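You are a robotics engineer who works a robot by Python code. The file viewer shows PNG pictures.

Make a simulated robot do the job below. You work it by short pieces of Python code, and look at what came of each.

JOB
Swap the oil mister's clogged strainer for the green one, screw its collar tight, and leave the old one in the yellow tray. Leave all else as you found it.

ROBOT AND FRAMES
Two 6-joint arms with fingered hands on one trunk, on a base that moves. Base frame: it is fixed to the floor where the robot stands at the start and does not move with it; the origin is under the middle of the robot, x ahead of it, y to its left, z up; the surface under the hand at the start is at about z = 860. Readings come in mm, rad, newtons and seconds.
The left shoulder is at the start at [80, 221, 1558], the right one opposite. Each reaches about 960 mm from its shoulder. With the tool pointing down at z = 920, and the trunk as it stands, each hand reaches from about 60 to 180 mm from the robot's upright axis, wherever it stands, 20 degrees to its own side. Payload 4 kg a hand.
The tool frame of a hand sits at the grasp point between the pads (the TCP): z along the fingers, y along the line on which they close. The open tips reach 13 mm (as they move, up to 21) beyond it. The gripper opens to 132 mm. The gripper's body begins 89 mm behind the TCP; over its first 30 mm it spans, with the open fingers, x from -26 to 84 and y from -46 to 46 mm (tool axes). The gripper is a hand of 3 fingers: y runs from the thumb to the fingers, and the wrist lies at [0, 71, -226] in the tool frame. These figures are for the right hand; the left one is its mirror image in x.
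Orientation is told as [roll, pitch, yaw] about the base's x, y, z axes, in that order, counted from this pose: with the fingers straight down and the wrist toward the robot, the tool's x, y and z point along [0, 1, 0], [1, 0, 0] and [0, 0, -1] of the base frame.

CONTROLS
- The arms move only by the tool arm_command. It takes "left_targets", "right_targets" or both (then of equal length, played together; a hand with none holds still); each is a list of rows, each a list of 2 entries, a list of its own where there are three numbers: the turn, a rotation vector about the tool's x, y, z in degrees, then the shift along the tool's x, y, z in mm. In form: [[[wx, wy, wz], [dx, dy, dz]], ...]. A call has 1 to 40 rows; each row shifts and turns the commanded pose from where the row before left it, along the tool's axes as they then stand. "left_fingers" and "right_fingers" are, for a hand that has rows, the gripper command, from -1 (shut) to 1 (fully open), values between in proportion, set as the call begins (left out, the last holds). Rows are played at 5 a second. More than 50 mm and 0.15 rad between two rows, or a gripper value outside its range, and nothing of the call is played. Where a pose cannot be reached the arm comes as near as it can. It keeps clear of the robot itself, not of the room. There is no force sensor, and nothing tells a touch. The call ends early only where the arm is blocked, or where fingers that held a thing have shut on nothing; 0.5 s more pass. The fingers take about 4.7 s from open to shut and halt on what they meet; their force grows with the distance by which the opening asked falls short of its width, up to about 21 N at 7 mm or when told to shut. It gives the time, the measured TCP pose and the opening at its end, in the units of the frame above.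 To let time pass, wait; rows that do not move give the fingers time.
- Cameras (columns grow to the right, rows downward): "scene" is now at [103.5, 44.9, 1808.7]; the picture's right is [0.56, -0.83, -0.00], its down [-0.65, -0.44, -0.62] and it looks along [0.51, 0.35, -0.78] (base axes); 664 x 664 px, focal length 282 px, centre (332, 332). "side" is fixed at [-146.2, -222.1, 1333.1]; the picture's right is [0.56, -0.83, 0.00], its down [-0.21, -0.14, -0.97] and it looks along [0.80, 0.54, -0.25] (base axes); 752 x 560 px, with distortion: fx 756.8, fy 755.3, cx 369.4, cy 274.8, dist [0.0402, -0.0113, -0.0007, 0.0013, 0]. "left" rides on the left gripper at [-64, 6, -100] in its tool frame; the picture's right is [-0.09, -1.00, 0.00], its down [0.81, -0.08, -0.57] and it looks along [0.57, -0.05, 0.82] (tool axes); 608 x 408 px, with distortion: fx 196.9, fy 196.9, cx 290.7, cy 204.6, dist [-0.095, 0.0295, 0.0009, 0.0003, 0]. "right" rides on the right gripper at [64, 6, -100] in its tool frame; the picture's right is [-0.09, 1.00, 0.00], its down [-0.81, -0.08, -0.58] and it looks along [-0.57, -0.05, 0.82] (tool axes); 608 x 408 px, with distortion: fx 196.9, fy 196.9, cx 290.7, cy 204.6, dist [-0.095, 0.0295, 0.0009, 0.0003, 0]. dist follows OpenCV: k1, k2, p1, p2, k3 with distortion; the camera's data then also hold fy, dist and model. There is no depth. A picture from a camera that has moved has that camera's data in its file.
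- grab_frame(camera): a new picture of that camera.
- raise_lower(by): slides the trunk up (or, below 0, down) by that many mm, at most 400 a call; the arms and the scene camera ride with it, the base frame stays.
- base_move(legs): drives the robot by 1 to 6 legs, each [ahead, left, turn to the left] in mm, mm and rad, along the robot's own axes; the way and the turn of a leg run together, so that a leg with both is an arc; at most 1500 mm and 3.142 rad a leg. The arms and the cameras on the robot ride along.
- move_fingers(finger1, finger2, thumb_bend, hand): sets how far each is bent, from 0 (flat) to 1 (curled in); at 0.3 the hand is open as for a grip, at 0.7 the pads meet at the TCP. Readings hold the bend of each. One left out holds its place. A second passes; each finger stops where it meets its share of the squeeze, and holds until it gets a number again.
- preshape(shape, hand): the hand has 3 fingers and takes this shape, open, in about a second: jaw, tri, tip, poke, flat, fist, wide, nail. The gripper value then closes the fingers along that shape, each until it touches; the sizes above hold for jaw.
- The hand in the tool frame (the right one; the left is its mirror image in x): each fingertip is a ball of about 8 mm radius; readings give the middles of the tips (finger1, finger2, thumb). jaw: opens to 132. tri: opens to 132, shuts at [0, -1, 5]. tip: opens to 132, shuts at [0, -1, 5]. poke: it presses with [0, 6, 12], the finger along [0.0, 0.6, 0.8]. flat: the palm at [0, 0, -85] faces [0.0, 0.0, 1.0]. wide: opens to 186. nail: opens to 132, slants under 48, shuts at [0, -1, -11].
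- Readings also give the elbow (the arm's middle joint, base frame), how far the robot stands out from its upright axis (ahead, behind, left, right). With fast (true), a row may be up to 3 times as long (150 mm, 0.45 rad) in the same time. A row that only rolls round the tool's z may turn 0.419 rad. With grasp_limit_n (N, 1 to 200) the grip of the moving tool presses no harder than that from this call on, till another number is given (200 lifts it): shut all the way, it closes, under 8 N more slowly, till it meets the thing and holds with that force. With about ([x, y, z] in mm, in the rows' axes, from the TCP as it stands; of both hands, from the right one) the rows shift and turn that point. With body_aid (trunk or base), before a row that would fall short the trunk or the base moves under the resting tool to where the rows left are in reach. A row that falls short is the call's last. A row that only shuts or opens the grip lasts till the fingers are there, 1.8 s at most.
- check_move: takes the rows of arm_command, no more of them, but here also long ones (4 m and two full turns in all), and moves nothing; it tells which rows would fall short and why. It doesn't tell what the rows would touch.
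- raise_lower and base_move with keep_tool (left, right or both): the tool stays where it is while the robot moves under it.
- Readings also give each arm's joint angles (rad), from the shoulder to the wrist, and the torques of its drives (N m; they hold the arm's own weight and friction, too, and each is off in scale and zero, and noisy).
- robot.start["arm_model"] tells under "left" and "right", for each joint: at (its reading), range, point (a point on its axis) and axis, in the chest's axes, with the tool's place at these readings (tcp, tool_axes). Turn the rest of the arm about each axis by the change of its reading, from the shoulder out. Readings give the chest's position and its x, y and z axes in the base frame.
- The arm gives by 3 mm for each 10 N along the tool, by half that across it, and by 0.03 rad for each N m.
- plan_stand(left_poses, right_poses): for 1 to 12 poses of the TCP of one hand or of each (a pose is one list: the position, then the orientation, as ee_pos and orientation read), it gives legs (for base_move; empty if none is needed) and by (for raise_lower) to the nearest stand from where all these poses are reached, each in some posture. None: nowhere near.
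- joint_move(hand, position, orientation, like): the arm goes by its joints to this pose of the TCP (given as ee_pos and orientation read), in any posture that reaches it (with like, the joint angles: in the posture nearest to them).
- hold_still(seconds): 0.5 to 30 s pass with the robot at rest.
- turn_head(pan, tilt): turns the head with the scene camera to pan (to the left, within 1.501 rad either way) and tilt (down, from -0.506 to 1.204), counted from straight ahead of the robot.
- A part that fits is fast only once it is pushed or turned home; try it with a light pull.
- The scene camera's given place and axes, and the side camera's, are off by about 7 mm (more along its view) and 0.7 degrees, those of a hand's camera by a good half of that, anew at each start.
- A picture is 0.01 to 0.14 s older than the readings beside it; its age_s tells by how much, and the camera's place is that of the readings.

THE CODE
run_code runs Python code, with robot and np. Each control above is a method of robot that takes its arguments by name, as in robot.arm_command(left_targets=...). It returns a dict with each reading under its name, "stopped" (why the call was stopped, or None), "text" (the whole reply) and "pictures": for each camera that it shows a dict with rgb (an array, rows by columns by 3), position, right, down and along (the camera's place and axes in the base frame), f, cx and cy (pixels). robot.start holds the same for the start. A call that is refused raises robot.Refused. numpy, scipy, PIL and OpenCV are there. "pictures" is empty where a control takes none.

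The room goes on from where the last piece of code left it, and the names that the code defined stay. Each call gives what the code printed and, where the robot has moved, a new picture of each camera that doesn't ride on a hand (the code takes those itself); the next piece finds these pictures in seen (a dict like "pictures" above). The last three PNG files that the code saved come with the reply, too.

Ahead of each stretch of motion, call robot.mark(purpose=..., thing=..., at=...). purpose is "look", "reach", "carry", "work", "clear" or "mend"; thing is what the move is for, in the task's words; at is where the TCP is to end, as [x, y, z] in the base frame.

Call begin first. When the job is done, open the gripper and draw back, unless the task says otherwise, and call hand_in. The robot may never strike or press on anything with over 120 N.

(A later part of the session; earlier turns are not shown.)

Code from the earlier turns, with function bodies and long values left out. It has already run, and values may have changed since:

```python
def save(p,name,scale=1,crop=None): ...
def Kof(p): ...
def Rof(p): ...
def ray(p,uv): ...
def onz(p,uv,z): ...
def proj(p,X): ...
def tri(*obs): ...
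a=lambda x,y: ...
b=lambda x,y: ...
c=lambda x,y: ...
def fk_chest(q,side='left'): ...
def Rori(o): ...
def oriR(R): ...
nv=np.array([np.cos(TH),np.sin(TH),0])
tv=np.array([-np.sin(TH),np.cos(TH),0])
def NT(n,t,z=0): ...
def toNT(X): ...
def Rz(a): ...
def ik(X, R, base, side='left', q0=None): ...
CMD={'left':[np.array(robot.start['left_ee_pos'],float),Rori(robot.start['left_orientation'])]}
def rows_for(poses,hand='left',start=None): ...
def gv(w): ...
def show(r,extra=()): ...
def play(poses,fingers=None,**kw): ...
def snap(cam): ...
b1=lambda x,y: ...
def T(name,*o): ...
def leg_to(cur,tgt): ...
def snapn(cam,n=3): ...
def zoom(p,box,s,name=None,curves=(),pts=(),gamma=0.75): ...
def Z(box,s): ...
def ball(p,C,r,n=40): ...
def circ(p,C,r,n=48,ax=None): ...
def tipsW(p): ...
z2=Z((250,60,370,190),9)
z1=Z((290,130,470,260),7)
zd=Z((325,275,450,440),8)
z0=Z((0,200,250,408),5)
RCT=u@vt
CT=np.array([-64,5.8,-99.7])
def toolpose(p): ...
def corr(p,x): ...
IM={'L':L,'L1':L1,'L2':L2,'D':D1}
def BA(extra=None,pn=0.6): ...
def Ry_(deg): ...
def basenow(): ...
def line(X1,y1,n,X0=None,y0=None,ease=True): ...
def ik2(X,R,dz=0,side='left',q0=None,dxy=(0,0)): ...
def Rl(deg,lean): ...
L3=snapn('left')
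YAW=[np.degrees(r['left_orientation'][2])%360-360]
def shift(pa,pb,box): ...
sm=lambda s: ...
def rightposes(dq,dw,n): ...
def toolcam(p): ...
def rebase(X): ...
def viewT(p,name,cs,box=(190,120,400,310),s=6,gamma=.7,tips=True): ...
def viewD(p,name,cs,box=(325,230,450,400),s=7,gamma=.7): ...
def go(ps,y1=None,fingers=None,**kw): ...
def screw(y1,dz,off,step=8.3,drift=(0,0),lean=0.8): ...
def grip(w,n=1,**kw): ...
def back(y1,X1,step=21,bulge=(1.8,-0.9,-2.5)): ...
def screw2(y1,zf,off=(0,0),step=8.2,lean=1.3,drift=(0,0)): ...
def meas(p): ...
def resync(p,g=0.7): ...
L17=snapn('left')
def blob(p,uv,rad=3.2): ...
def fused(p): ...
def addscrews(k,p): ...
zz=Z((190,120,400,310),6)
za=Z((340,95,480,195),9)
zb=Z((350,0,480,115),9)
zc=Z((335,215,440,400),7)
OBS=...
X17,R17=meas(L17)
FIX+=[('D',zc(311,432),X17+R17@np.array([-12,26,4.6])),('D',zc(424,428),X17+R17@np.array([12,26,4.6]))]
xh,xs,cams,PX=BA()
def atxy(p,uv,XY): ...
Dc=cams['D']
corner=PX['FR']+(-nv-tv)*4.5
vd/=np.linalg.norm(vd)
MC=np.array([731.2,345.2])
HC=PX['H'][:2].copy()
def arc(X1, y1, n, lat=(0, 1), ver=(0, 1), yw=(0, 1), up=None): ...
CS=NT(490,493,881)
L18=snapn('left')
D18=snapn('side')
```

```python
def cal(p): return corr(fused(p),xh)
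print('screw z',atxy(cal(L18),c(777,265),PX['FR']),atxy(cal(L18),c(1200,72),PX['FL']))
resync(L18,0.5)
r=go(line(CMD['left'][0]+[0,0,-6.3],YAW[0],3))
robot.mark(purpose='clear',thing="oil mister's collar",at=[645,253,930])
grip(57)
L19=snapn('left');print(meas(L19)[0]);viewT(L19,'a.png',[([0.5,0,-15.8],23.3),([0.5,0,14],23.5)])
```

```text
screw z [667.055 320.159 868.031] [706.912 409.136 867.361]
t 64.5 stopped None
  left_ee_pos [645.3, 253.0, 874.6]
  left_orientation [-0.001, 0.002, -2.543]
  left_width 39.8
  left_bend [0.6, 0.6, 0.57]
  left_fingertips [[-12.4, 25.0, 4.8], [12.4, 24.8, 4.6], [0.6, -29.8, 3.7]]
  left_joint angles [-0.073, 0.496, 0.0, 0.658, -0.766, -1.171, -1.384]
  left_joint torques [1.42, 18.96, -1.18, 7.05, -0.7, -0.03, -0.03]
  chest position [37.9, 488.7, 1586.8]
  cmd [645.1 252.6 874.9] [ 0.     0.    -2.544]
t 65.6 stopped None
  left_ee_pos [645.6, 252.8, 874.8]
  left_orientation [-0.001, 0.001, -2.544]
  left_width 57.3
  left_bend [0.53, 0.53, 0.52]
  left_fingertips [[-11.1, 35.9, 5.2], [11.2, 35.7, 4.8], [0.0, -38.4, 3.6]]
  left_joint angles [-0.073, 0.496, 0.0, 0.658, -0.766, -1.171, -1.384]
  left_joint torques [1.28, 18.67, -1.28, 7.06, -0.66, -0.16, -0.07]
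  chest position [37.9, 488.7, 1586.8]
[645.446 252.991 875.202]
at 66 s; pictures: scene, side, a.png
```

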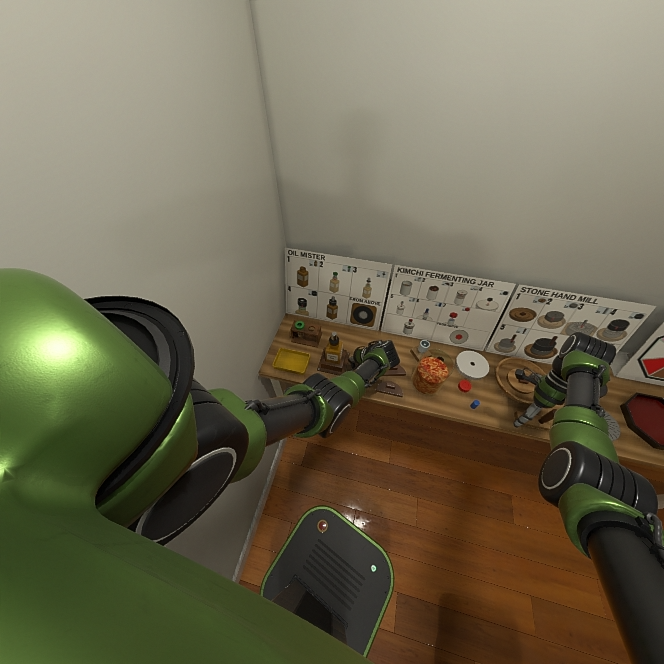

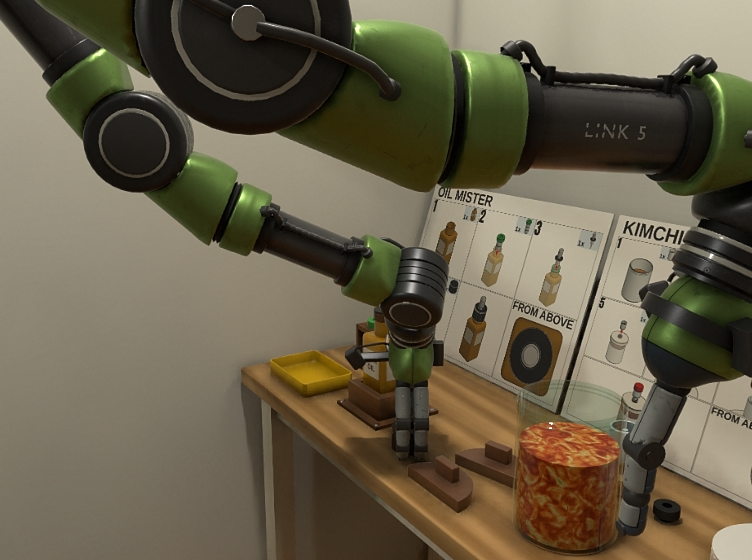

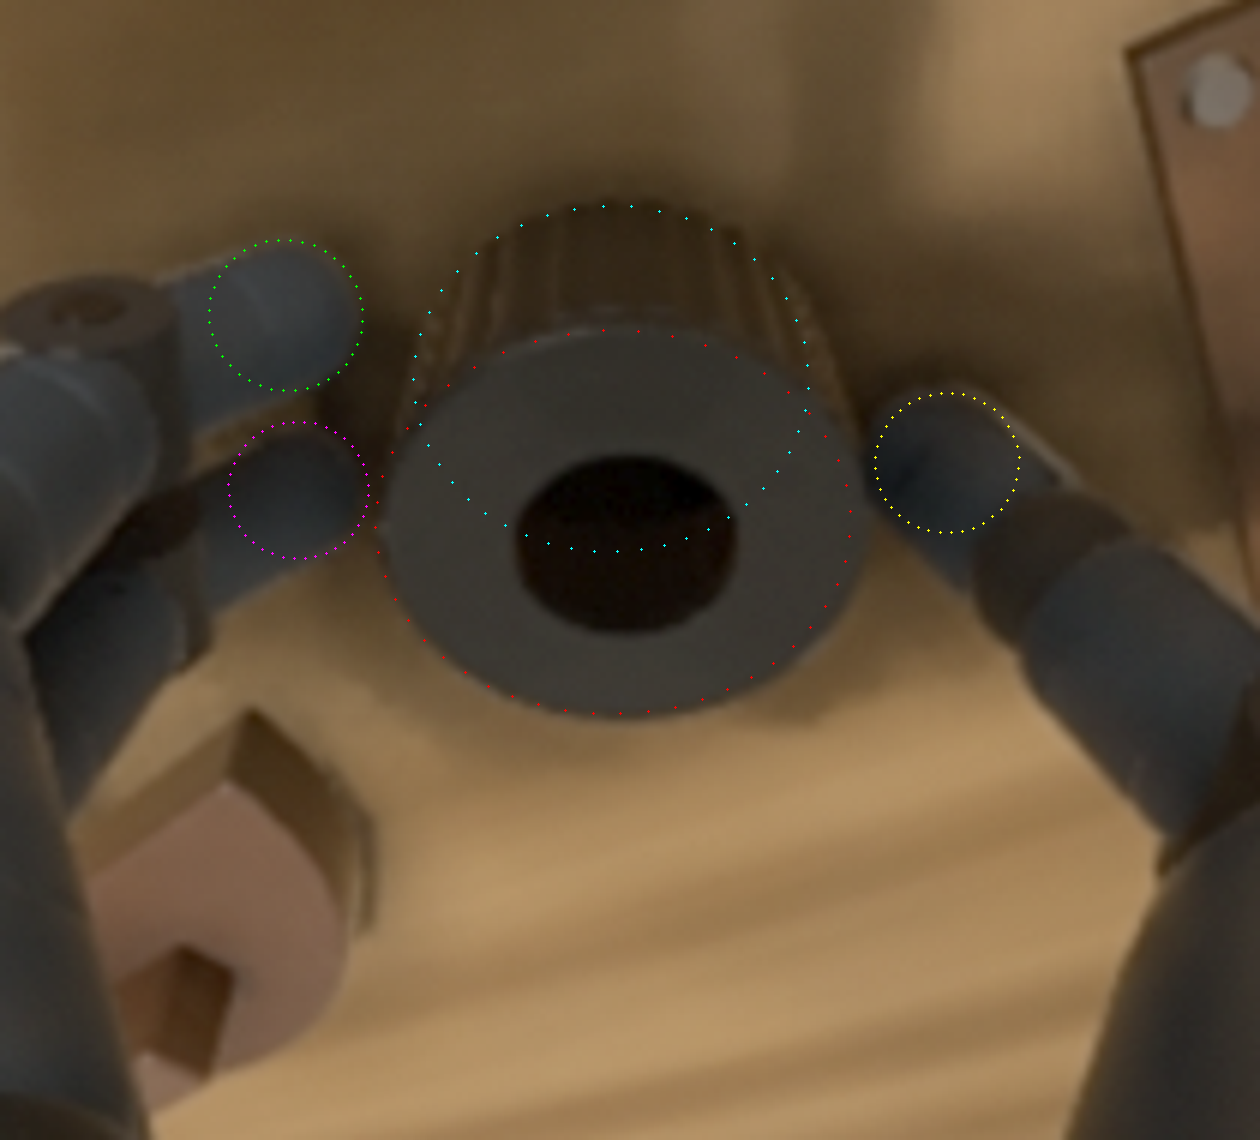

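```python
resync(L19,0.5);XC,RC=meas(L19);COL=XC+RC@np.array([0.5,-1,0]);print(COL)
robot.mark(purpose='reach',thing="oil mister's pump",at=[*MC,1044])
r=go(arc([*MC,1078],-165,14,lat=(.36,1),ver=(0,.72),yw=(.4,1)),-165)
L20=snapn('left',2);resync(L20,.5)
r=go(line([*MC,1044.5],-165,5),fingers=gv(34))
L21=snapn('left');D21=snapn('side');print(meas(L21)[0],oriR(meas(L21)[1]))
viewT(L21,'a.png',[([0,0,-6.5],8),([0,0,28.3],18),([0,0,42.8],18)],box=(230,110,360,240),s=9)
viewD(D21,'b.png',[([*MC,1016.3],18)],box=(335,215,440,400))
```

```text
[646.554 253.139 875.205]
t 68.9 stopped None
  left_ee_pos [732.3, 345.5, 1078.6]
  left_orientation [0.002, -0.005, -2.878]
  left_width 57.3
  left_bend [0.53, 0.53, 0.52]
  left_fingertips [[-11.1, 35.9, 5.2], [11.2, 35.7, 4.8], [-0.4, -37.4, 3.9]]
  left_joint angles [0.204, 0.325, 0.0, 1.541, -0.497, -1.375, -2.337]
  left_joint torques [2.0, 16.23, -1.4, 8.05, -0.53, 0.35, -0.15]
  chest position [38.1, 489.9, 1587.6]
  cmd [ 731.2  345.2 1078. ] [ 0.    0.   -2.88]
t 70.3 stopped None
  left_ee_pos [732.3, 344.7, 1044.5]
  left_orientation [0.004, 0.001, -2.886]
  left_width 33.6
  left_bend [0.6, 0.6, 0.6]
  left_fingertips [[-12.0, 25.4, 4.7], [11.4, 24.0, 5.5], [-0.2, -25.9, 3.5]]
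  left_joint angles [0.201, 0.307, 0.0, 1.466, -0.511, -1.286, -2.293]
  left_joint torques [1.58, 16.15, -0.79, 7.91, -0.57, 0.4, -0.09]
  chest position [38.0, 489.8, 1587.6]
  cmd [ 731.2  345.2 1044.5] [ 0.    0.   -2.88]
[ 732.017  344.734 1044.614] [ 0.005  0.001 -2.886]
at 70 s; pictures: scene, side, a.png, b.png
```

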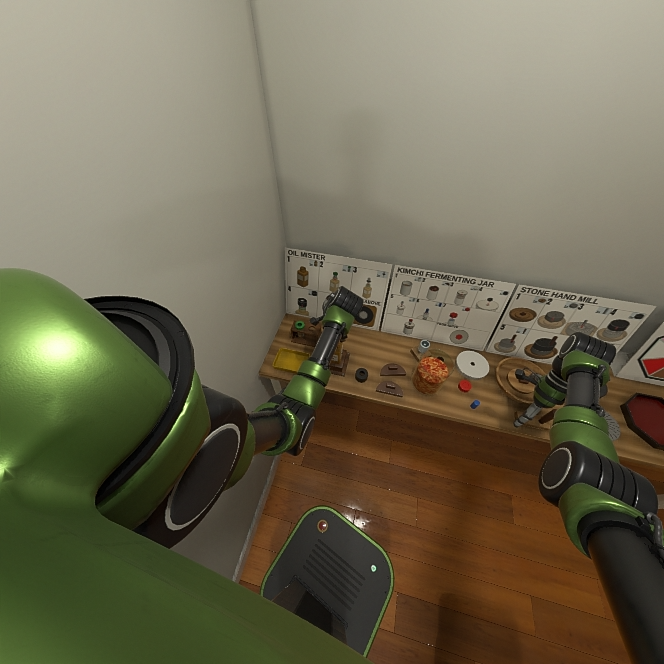

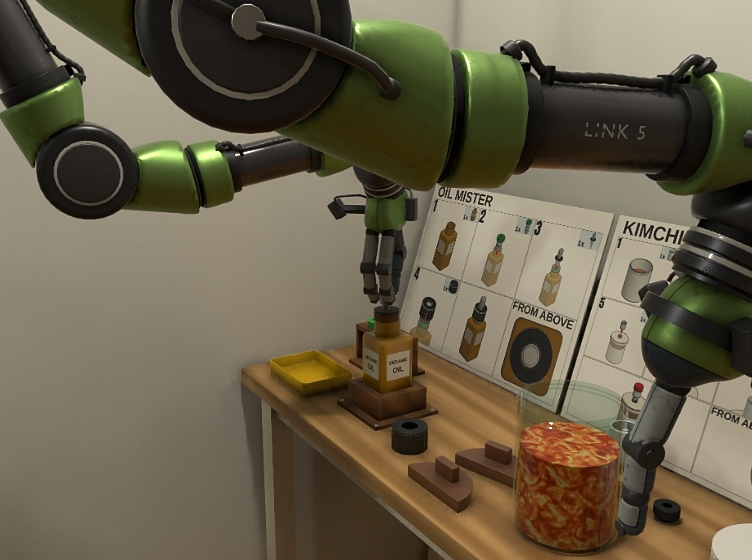

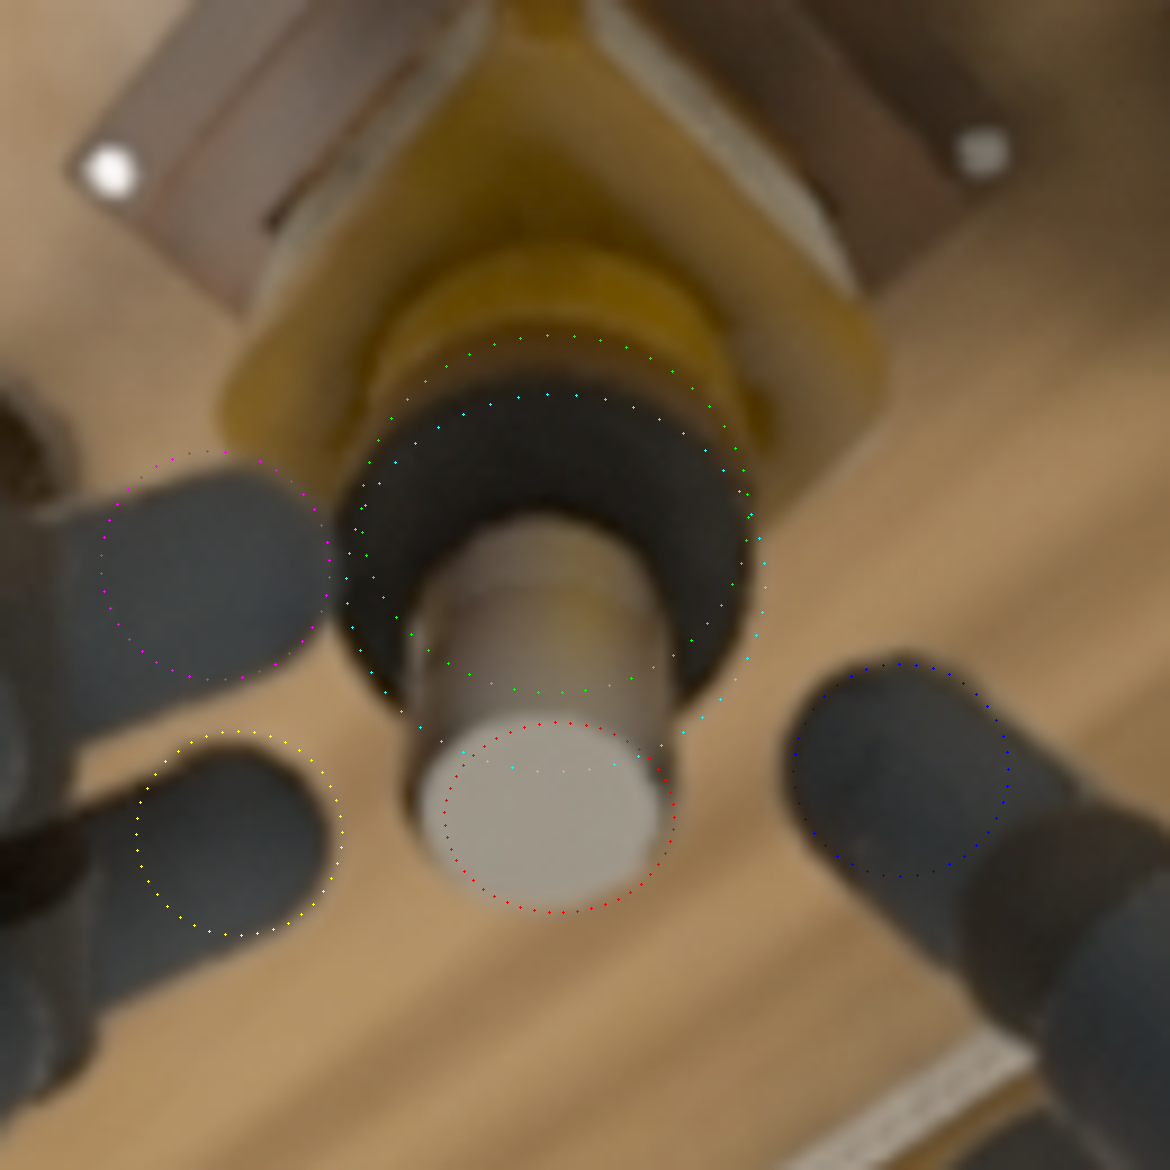

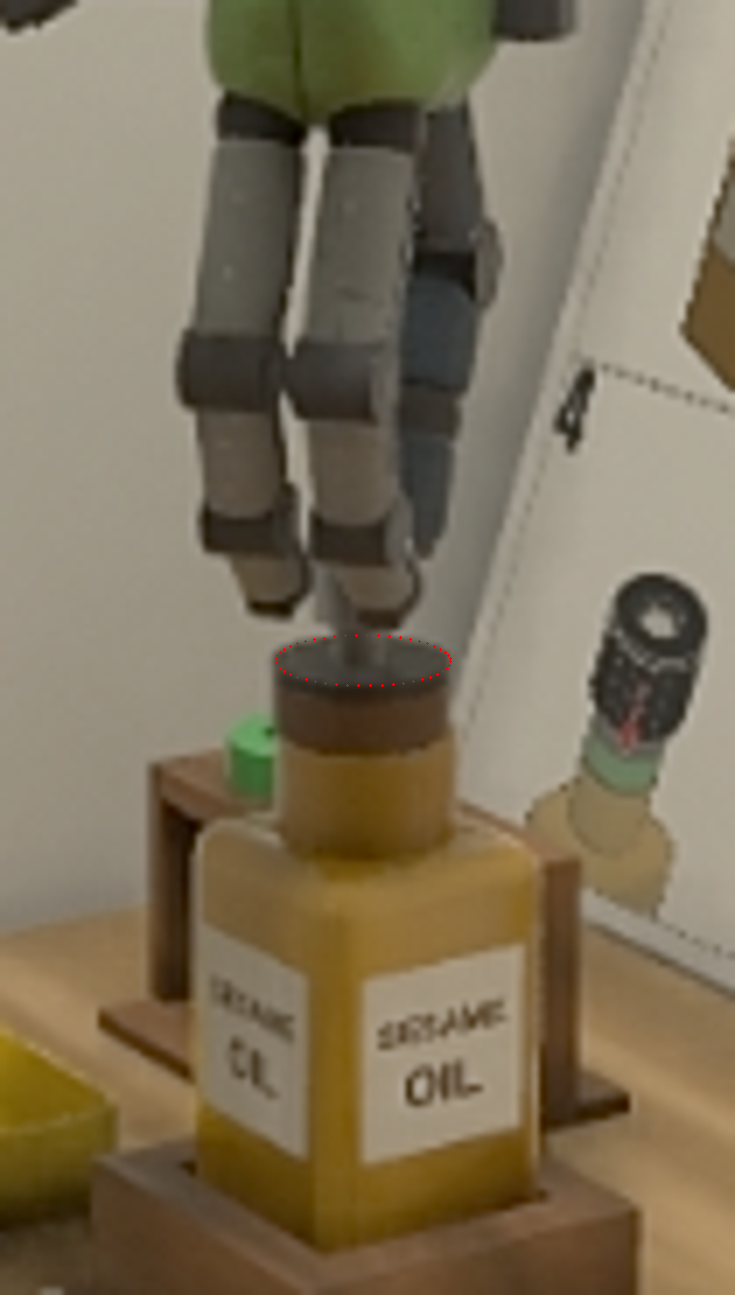

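```python
resync(L21,.6)
def nudge(dx,dy,dzw=0): 
    X,R=CMD['left'];return X+Ry_(YAW[0])@np.array([dx,dy,0])+[0,0,dzw]
robot.mark(purpose='work',thing="oil mister's pump",at=[*MC,1120])
r=play([(nudge(-0.8,0),Ry_(YAW[0]))]*8,-1,grasp_limit_n=14)
L22=snapn('left');print(meas(L22)[0],oriR(meas(L22)[1]))
viewT(L22,'a.png',[([0,1.3,-6.5],8),([0,1.3,28.3],18),([0,1.3,42.8],18)],box=(230,110,360,240),s=8)
if 5<r['left_width']<22:
    r=go(line(nudge(0,0,25),YAW[0],6))
    L23=snapn('left');D23=snapn('side');print(meas(L23)[0],oriR(meas(L23)[1]),shift(D21,D23,(366,350,410,385)))
    viewT(L23,'c.png',[([0,1.3,-6.5],8),([0,1.3,28.3],18)],box=(230,110,360,240),s=8)
    viewD(D23,'b.png',[([*MC,1016.3],18)],box=(335,215,440,400))
```

```text
t 72.8 stopped None
  left_ee_pos [731.5, 345.3, 1044.4]
  left_orientation [-0.003, 0.004, -2.885]
  left_width 12.2
  left_bend [0.66, 0.66, 0.67]
  left_fingertips [[-11.9, 14.0, 5.2], [11.7, 14.5, 5.4], [-0.1, -11.6, 2.3]]
  left_joint angles [0.199, 0.307, 0.0, 1.463, -0.518, -1.288, -2.293]
  left_joint torques [1.04, 16.7, -0.92, 8.06, -0.47, 0.22, -0.1]
  chest position [37.7, 489.9, 1587.6]
  cmd [ 731.8  345.5 1044.6] [ 0.     0.    -2.886]
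[ 731.197  345.253 1044.874] [-0.003  0.004 -2.886]
t 74.6 stopped None
  left_ee_pos [731.2, 346.5, 1069.6]
  left_orientation [-0.003, 0.004, -2.885]
  left_width 11.7
  left_bend [0.66, 0.66, 0.67]
  left_fingertips [[-11.9, 14.0, 5.2], [11.7, 14.5, 5.4], [0.0, -13.5, 3.7]]
  left_joint angles [0.199, 0.314, 0.0, 1.525, -0.51, -1.347, -2.328]
  left_joint torques [1.17, 17.39, -1.14, 8.22, -0.63, 0.29, 0.0]
  chest position [38.0, 489.8, 1587.6]
  cmd [ 731.8  345.5 1069.6] [ 0.     0.    -2.886]
[ 731.154  346.643 1069.251] [-0.002  0.004 -2.886] (array([ 0.013, -0.031]), 0.9984764649838052)
at 75 s; pictures: scene, side, a.png, c.png, b.png
```

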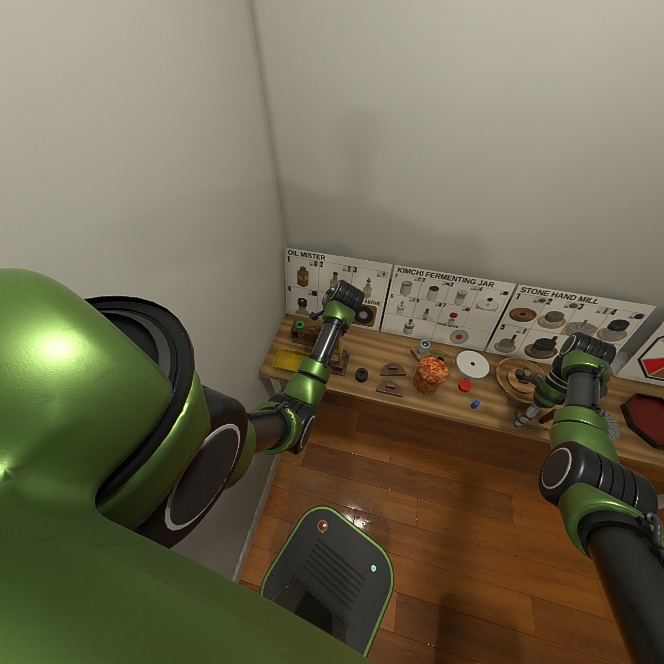

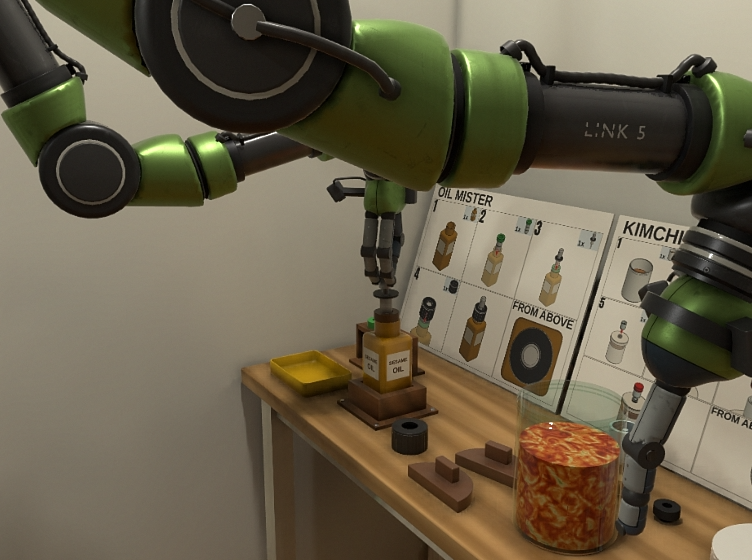

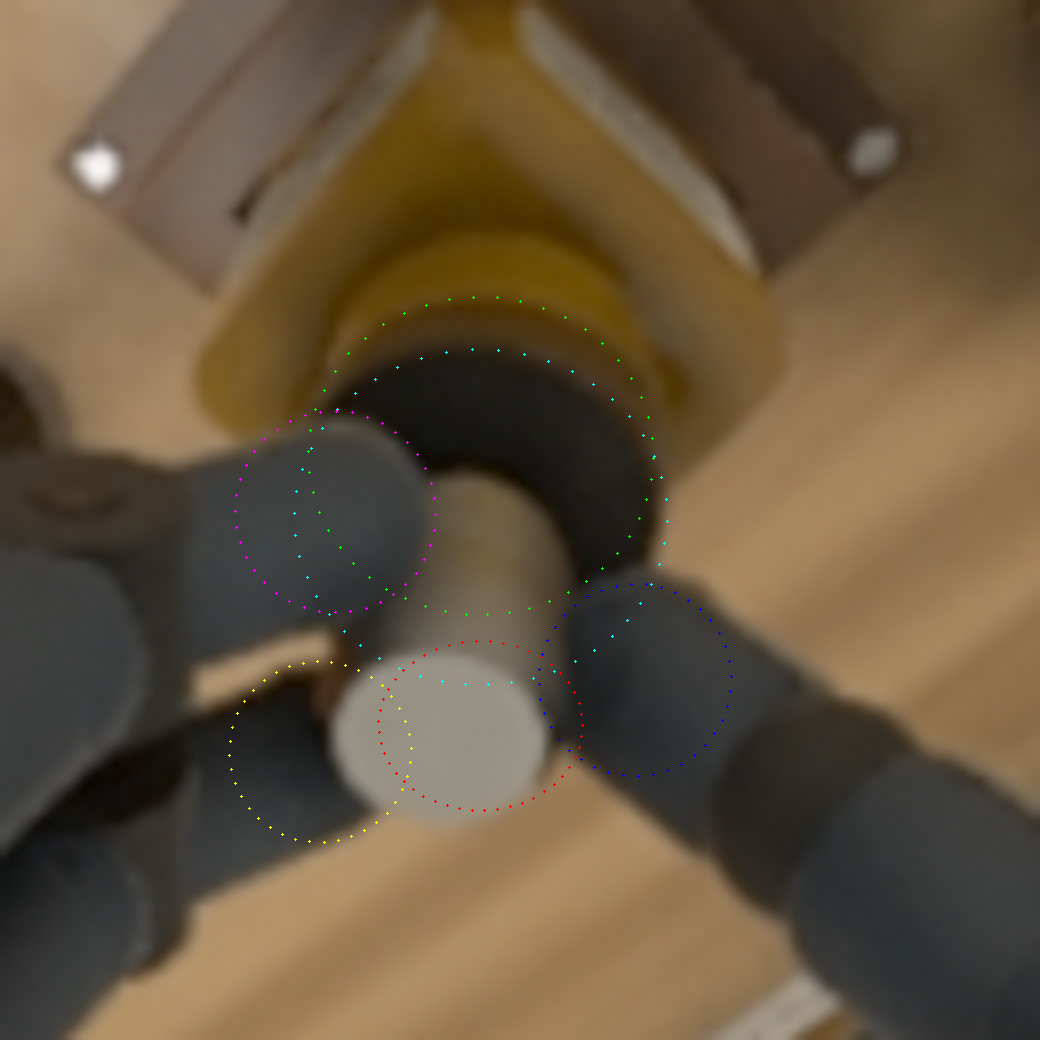

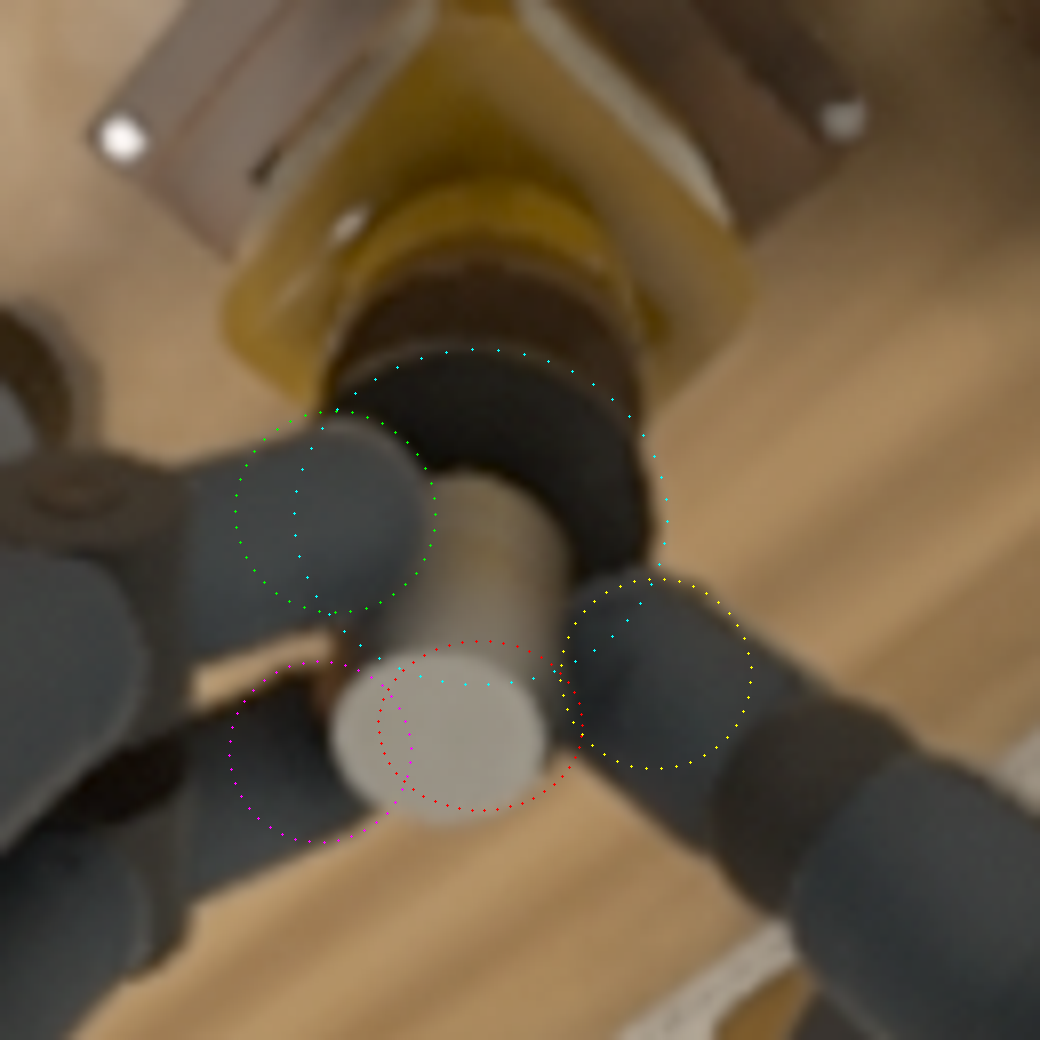

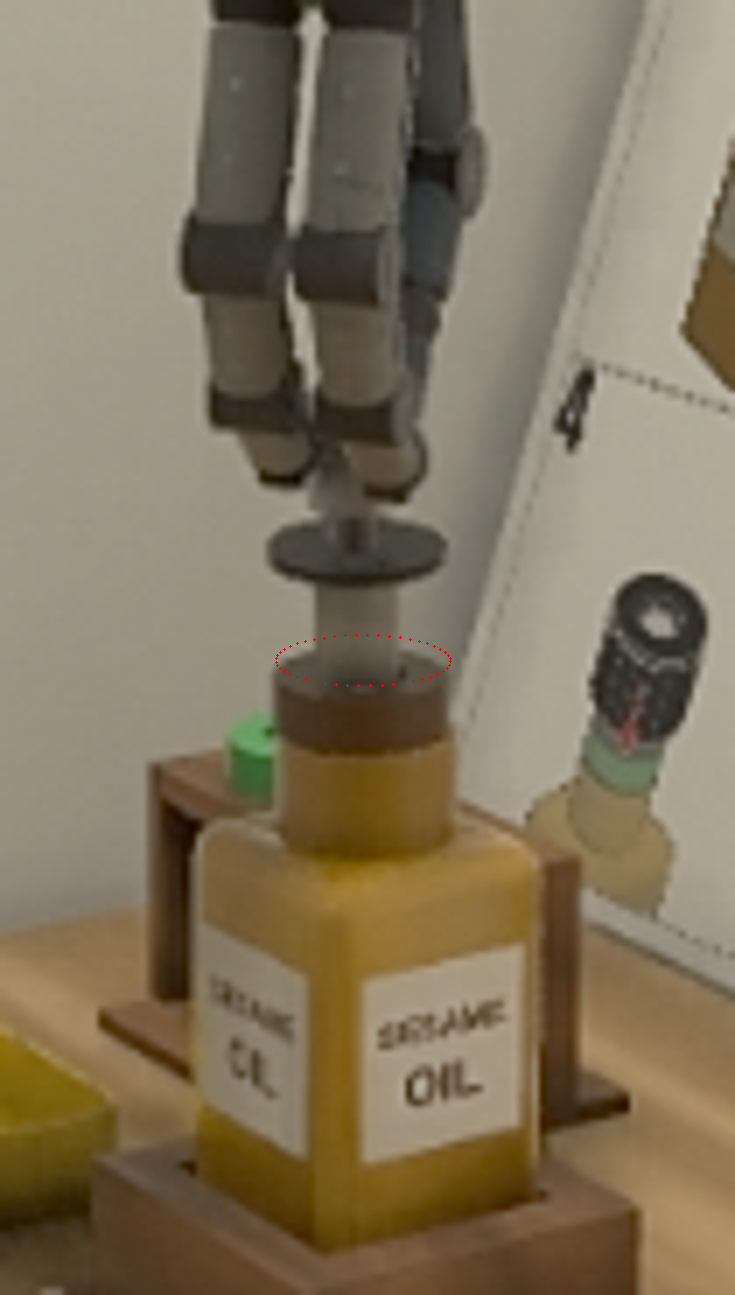

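```python
robot.mark(purpose='carry',thing="oil mister's pump",at=[*HC,959])
r=go(line(nudge(0.8,1.2,46),YAW[0],6))
L24=snapn('left',4);D24=snapn('side',4);print(meas(L24)[0],oriR(meas(L24)[1]),shift(D21,D24,(366,350,410,385)))
viewT(L24,'a.png',[],box=(240,95,345,225),s=10,tips=False)
viewD(D24,'b.png',[],box=(355,230,420,345),s=11)
```

```text
t 76.3 stopped None
  left_ee_pos [731.4, 344.3, 1116.4]
  left_orientation [-0.003, 0.005, -2.885]
  left_width 11.4
  left_bend [0.67, 0.66, 0.67]
  left_fingertips [[-11.9, 14.0, 5.2], [12.5, 14.8, 5.1], [0.0, -13.5, 3.7]]
  left_joint angles [0.195, 0.34, 0.0, 1.625, -0.501, -1.459, -2.388]
  left_joint torques [1.55, 17.6, -0.8, 8.67, -0.63, 0.25, -0.1]
  chest position [38.1, 489.8, 1587.6]
  cmd [ 730.9  344.4 1115.6] [ 0.     0.    -2.886]
[ 730.652  345.231 1116.03 ] [-0.002  0.005 -2.886] (array([ 0.038, -0.081]), 0.9874138598328497)
at 76 s; pictures: scene, side, a.png, b.png
```

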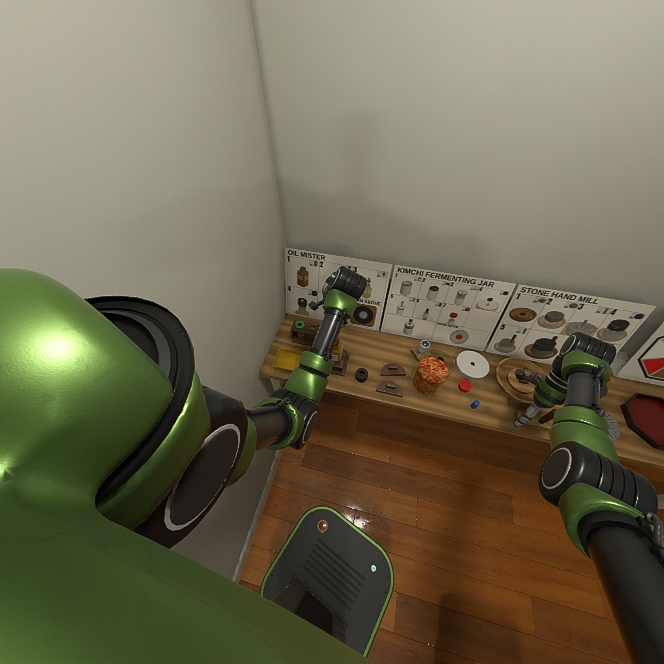

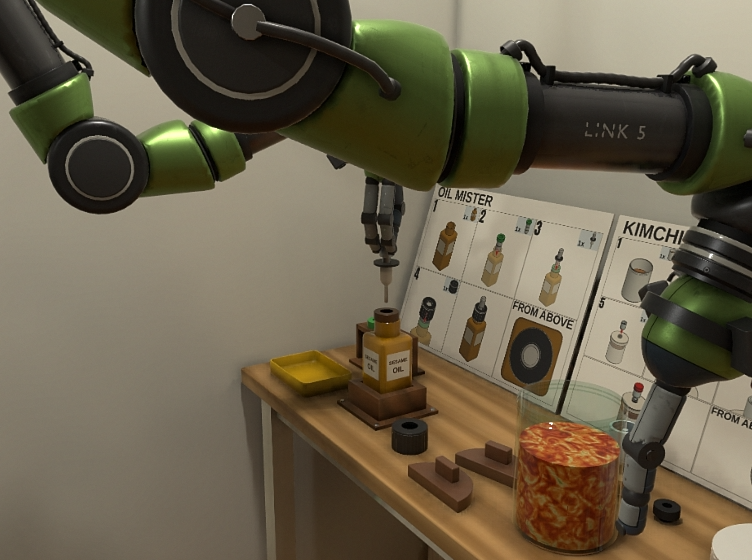

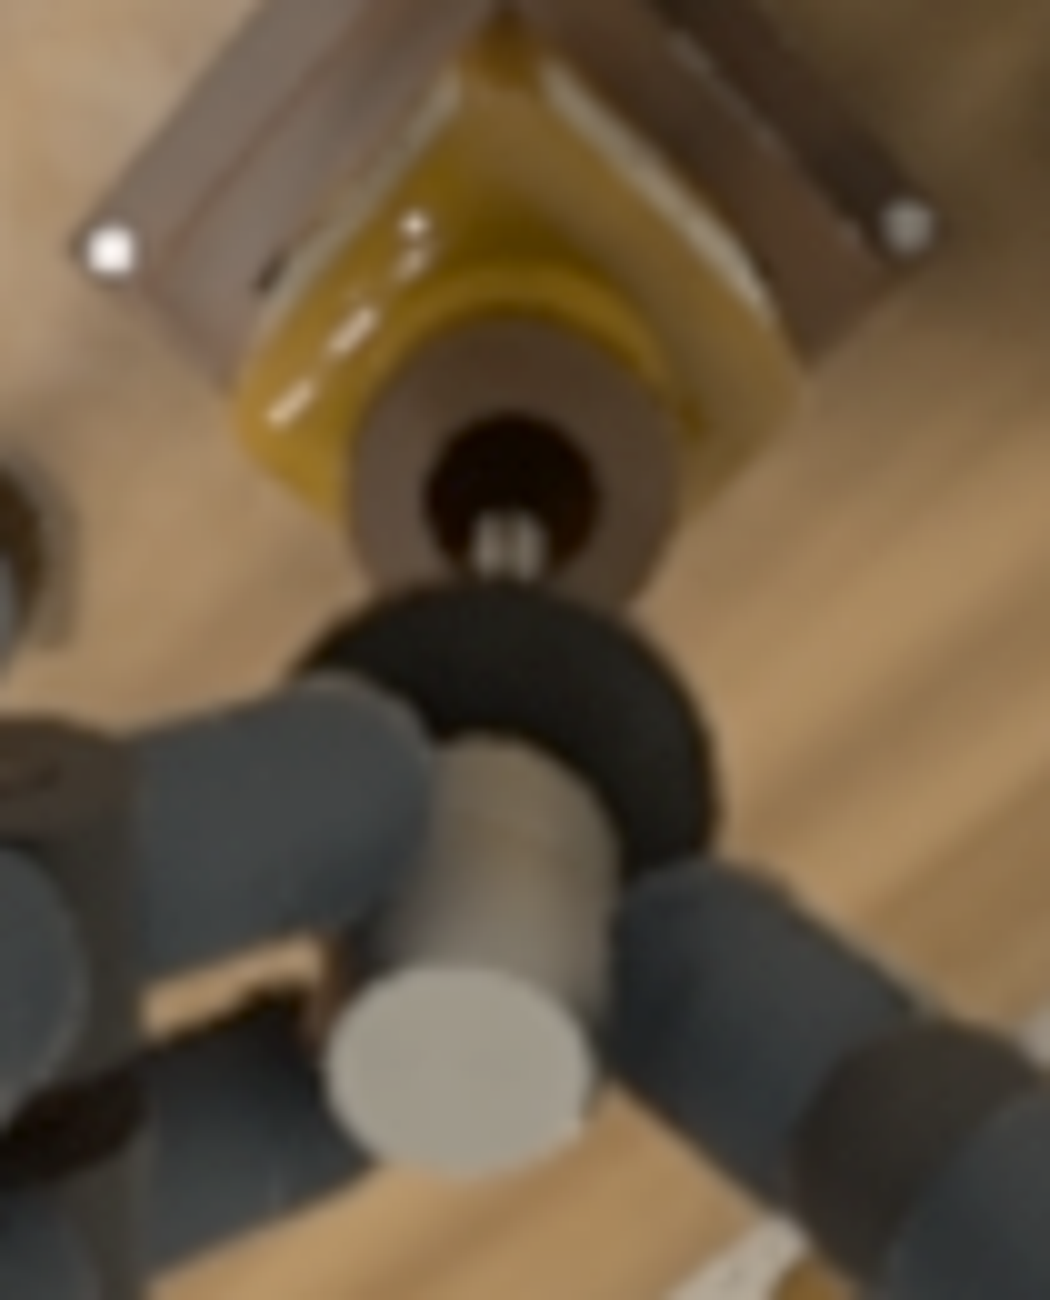

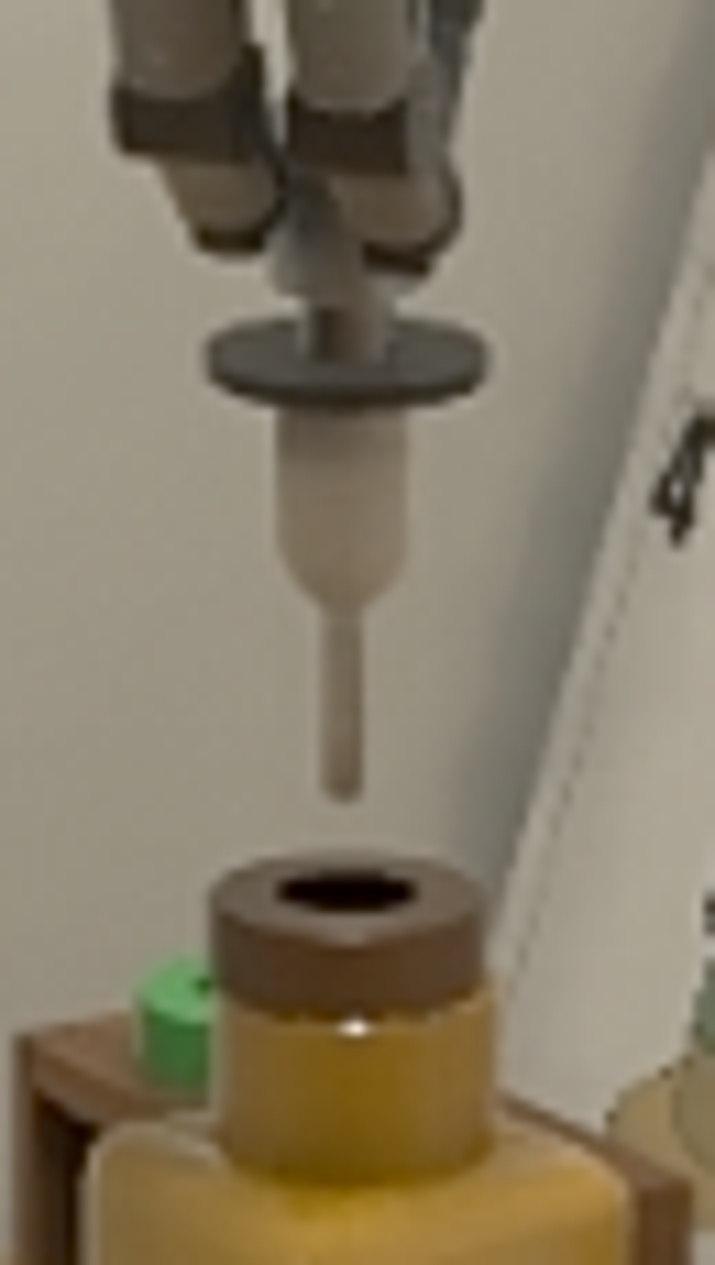

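```python
zq=Z((240,95,345,225),10);q=toolcam(L24)
print('top',onz(q,zq(460,1070),-6.5),'tip',onz(q,zq(508,536),89),'bore',onz(cal(L24),zq(512,497),1013.5))
resync(L24,.6)
r=go(arc([*HC,1022],-165,12,lat=(0,.85),ver=(.3,1)),-165)
L25=snapn('left',4);D25=snapn('side',4);X,R=meas(L25);print(X,oriR(R))
viewT(L25,'a.png',[(R.T@(np.r_[HC,927.2]-X),11.3)],box=(240,45,365,205),s=8,tips=False)
viewD(D25,'b.png',[([*HC,927.2],11.3)],box=(345,240,430,365),s=9);save(L25,'c.png',2)
```

```text
top [ 0.9    3.812 -6.5  ] tip [-0.984  0.717 89.   ] bore [ 730.698  346.246 1013.5  ]
t 79.1 stopped None
  left_ee_pos [861.9, 412.9, 1021.5]
  left_orientation [0.004, -0.002, -2.878]
  left_width 11.5
  left_bend [0.67, 0.66, 0.68]
  left_fingertips [[-11.9, 14.0, 5.2], [12.5, 14.8, 5.1], [0.0, -13.5, 3.7]]
  left_joint angles [0.422, 0.586, 0.0, 0.96, -0.45, -0.991, -2.388]
  left_joint torques [1.12, 21.16, -0.64, 8.27, -0.62, 0.5, -0.03]
  chest position [39.5, 488.1, 1587.4]
  cmd [ 860.9  414.1 1022. ] [ 0.    0.   -2.88]
[ 861.799  413.364 1021.111] [ 0.005 -0.002 -2.879]
at 79 s; pictures: scene, side, a.png, b.png, c.png
```

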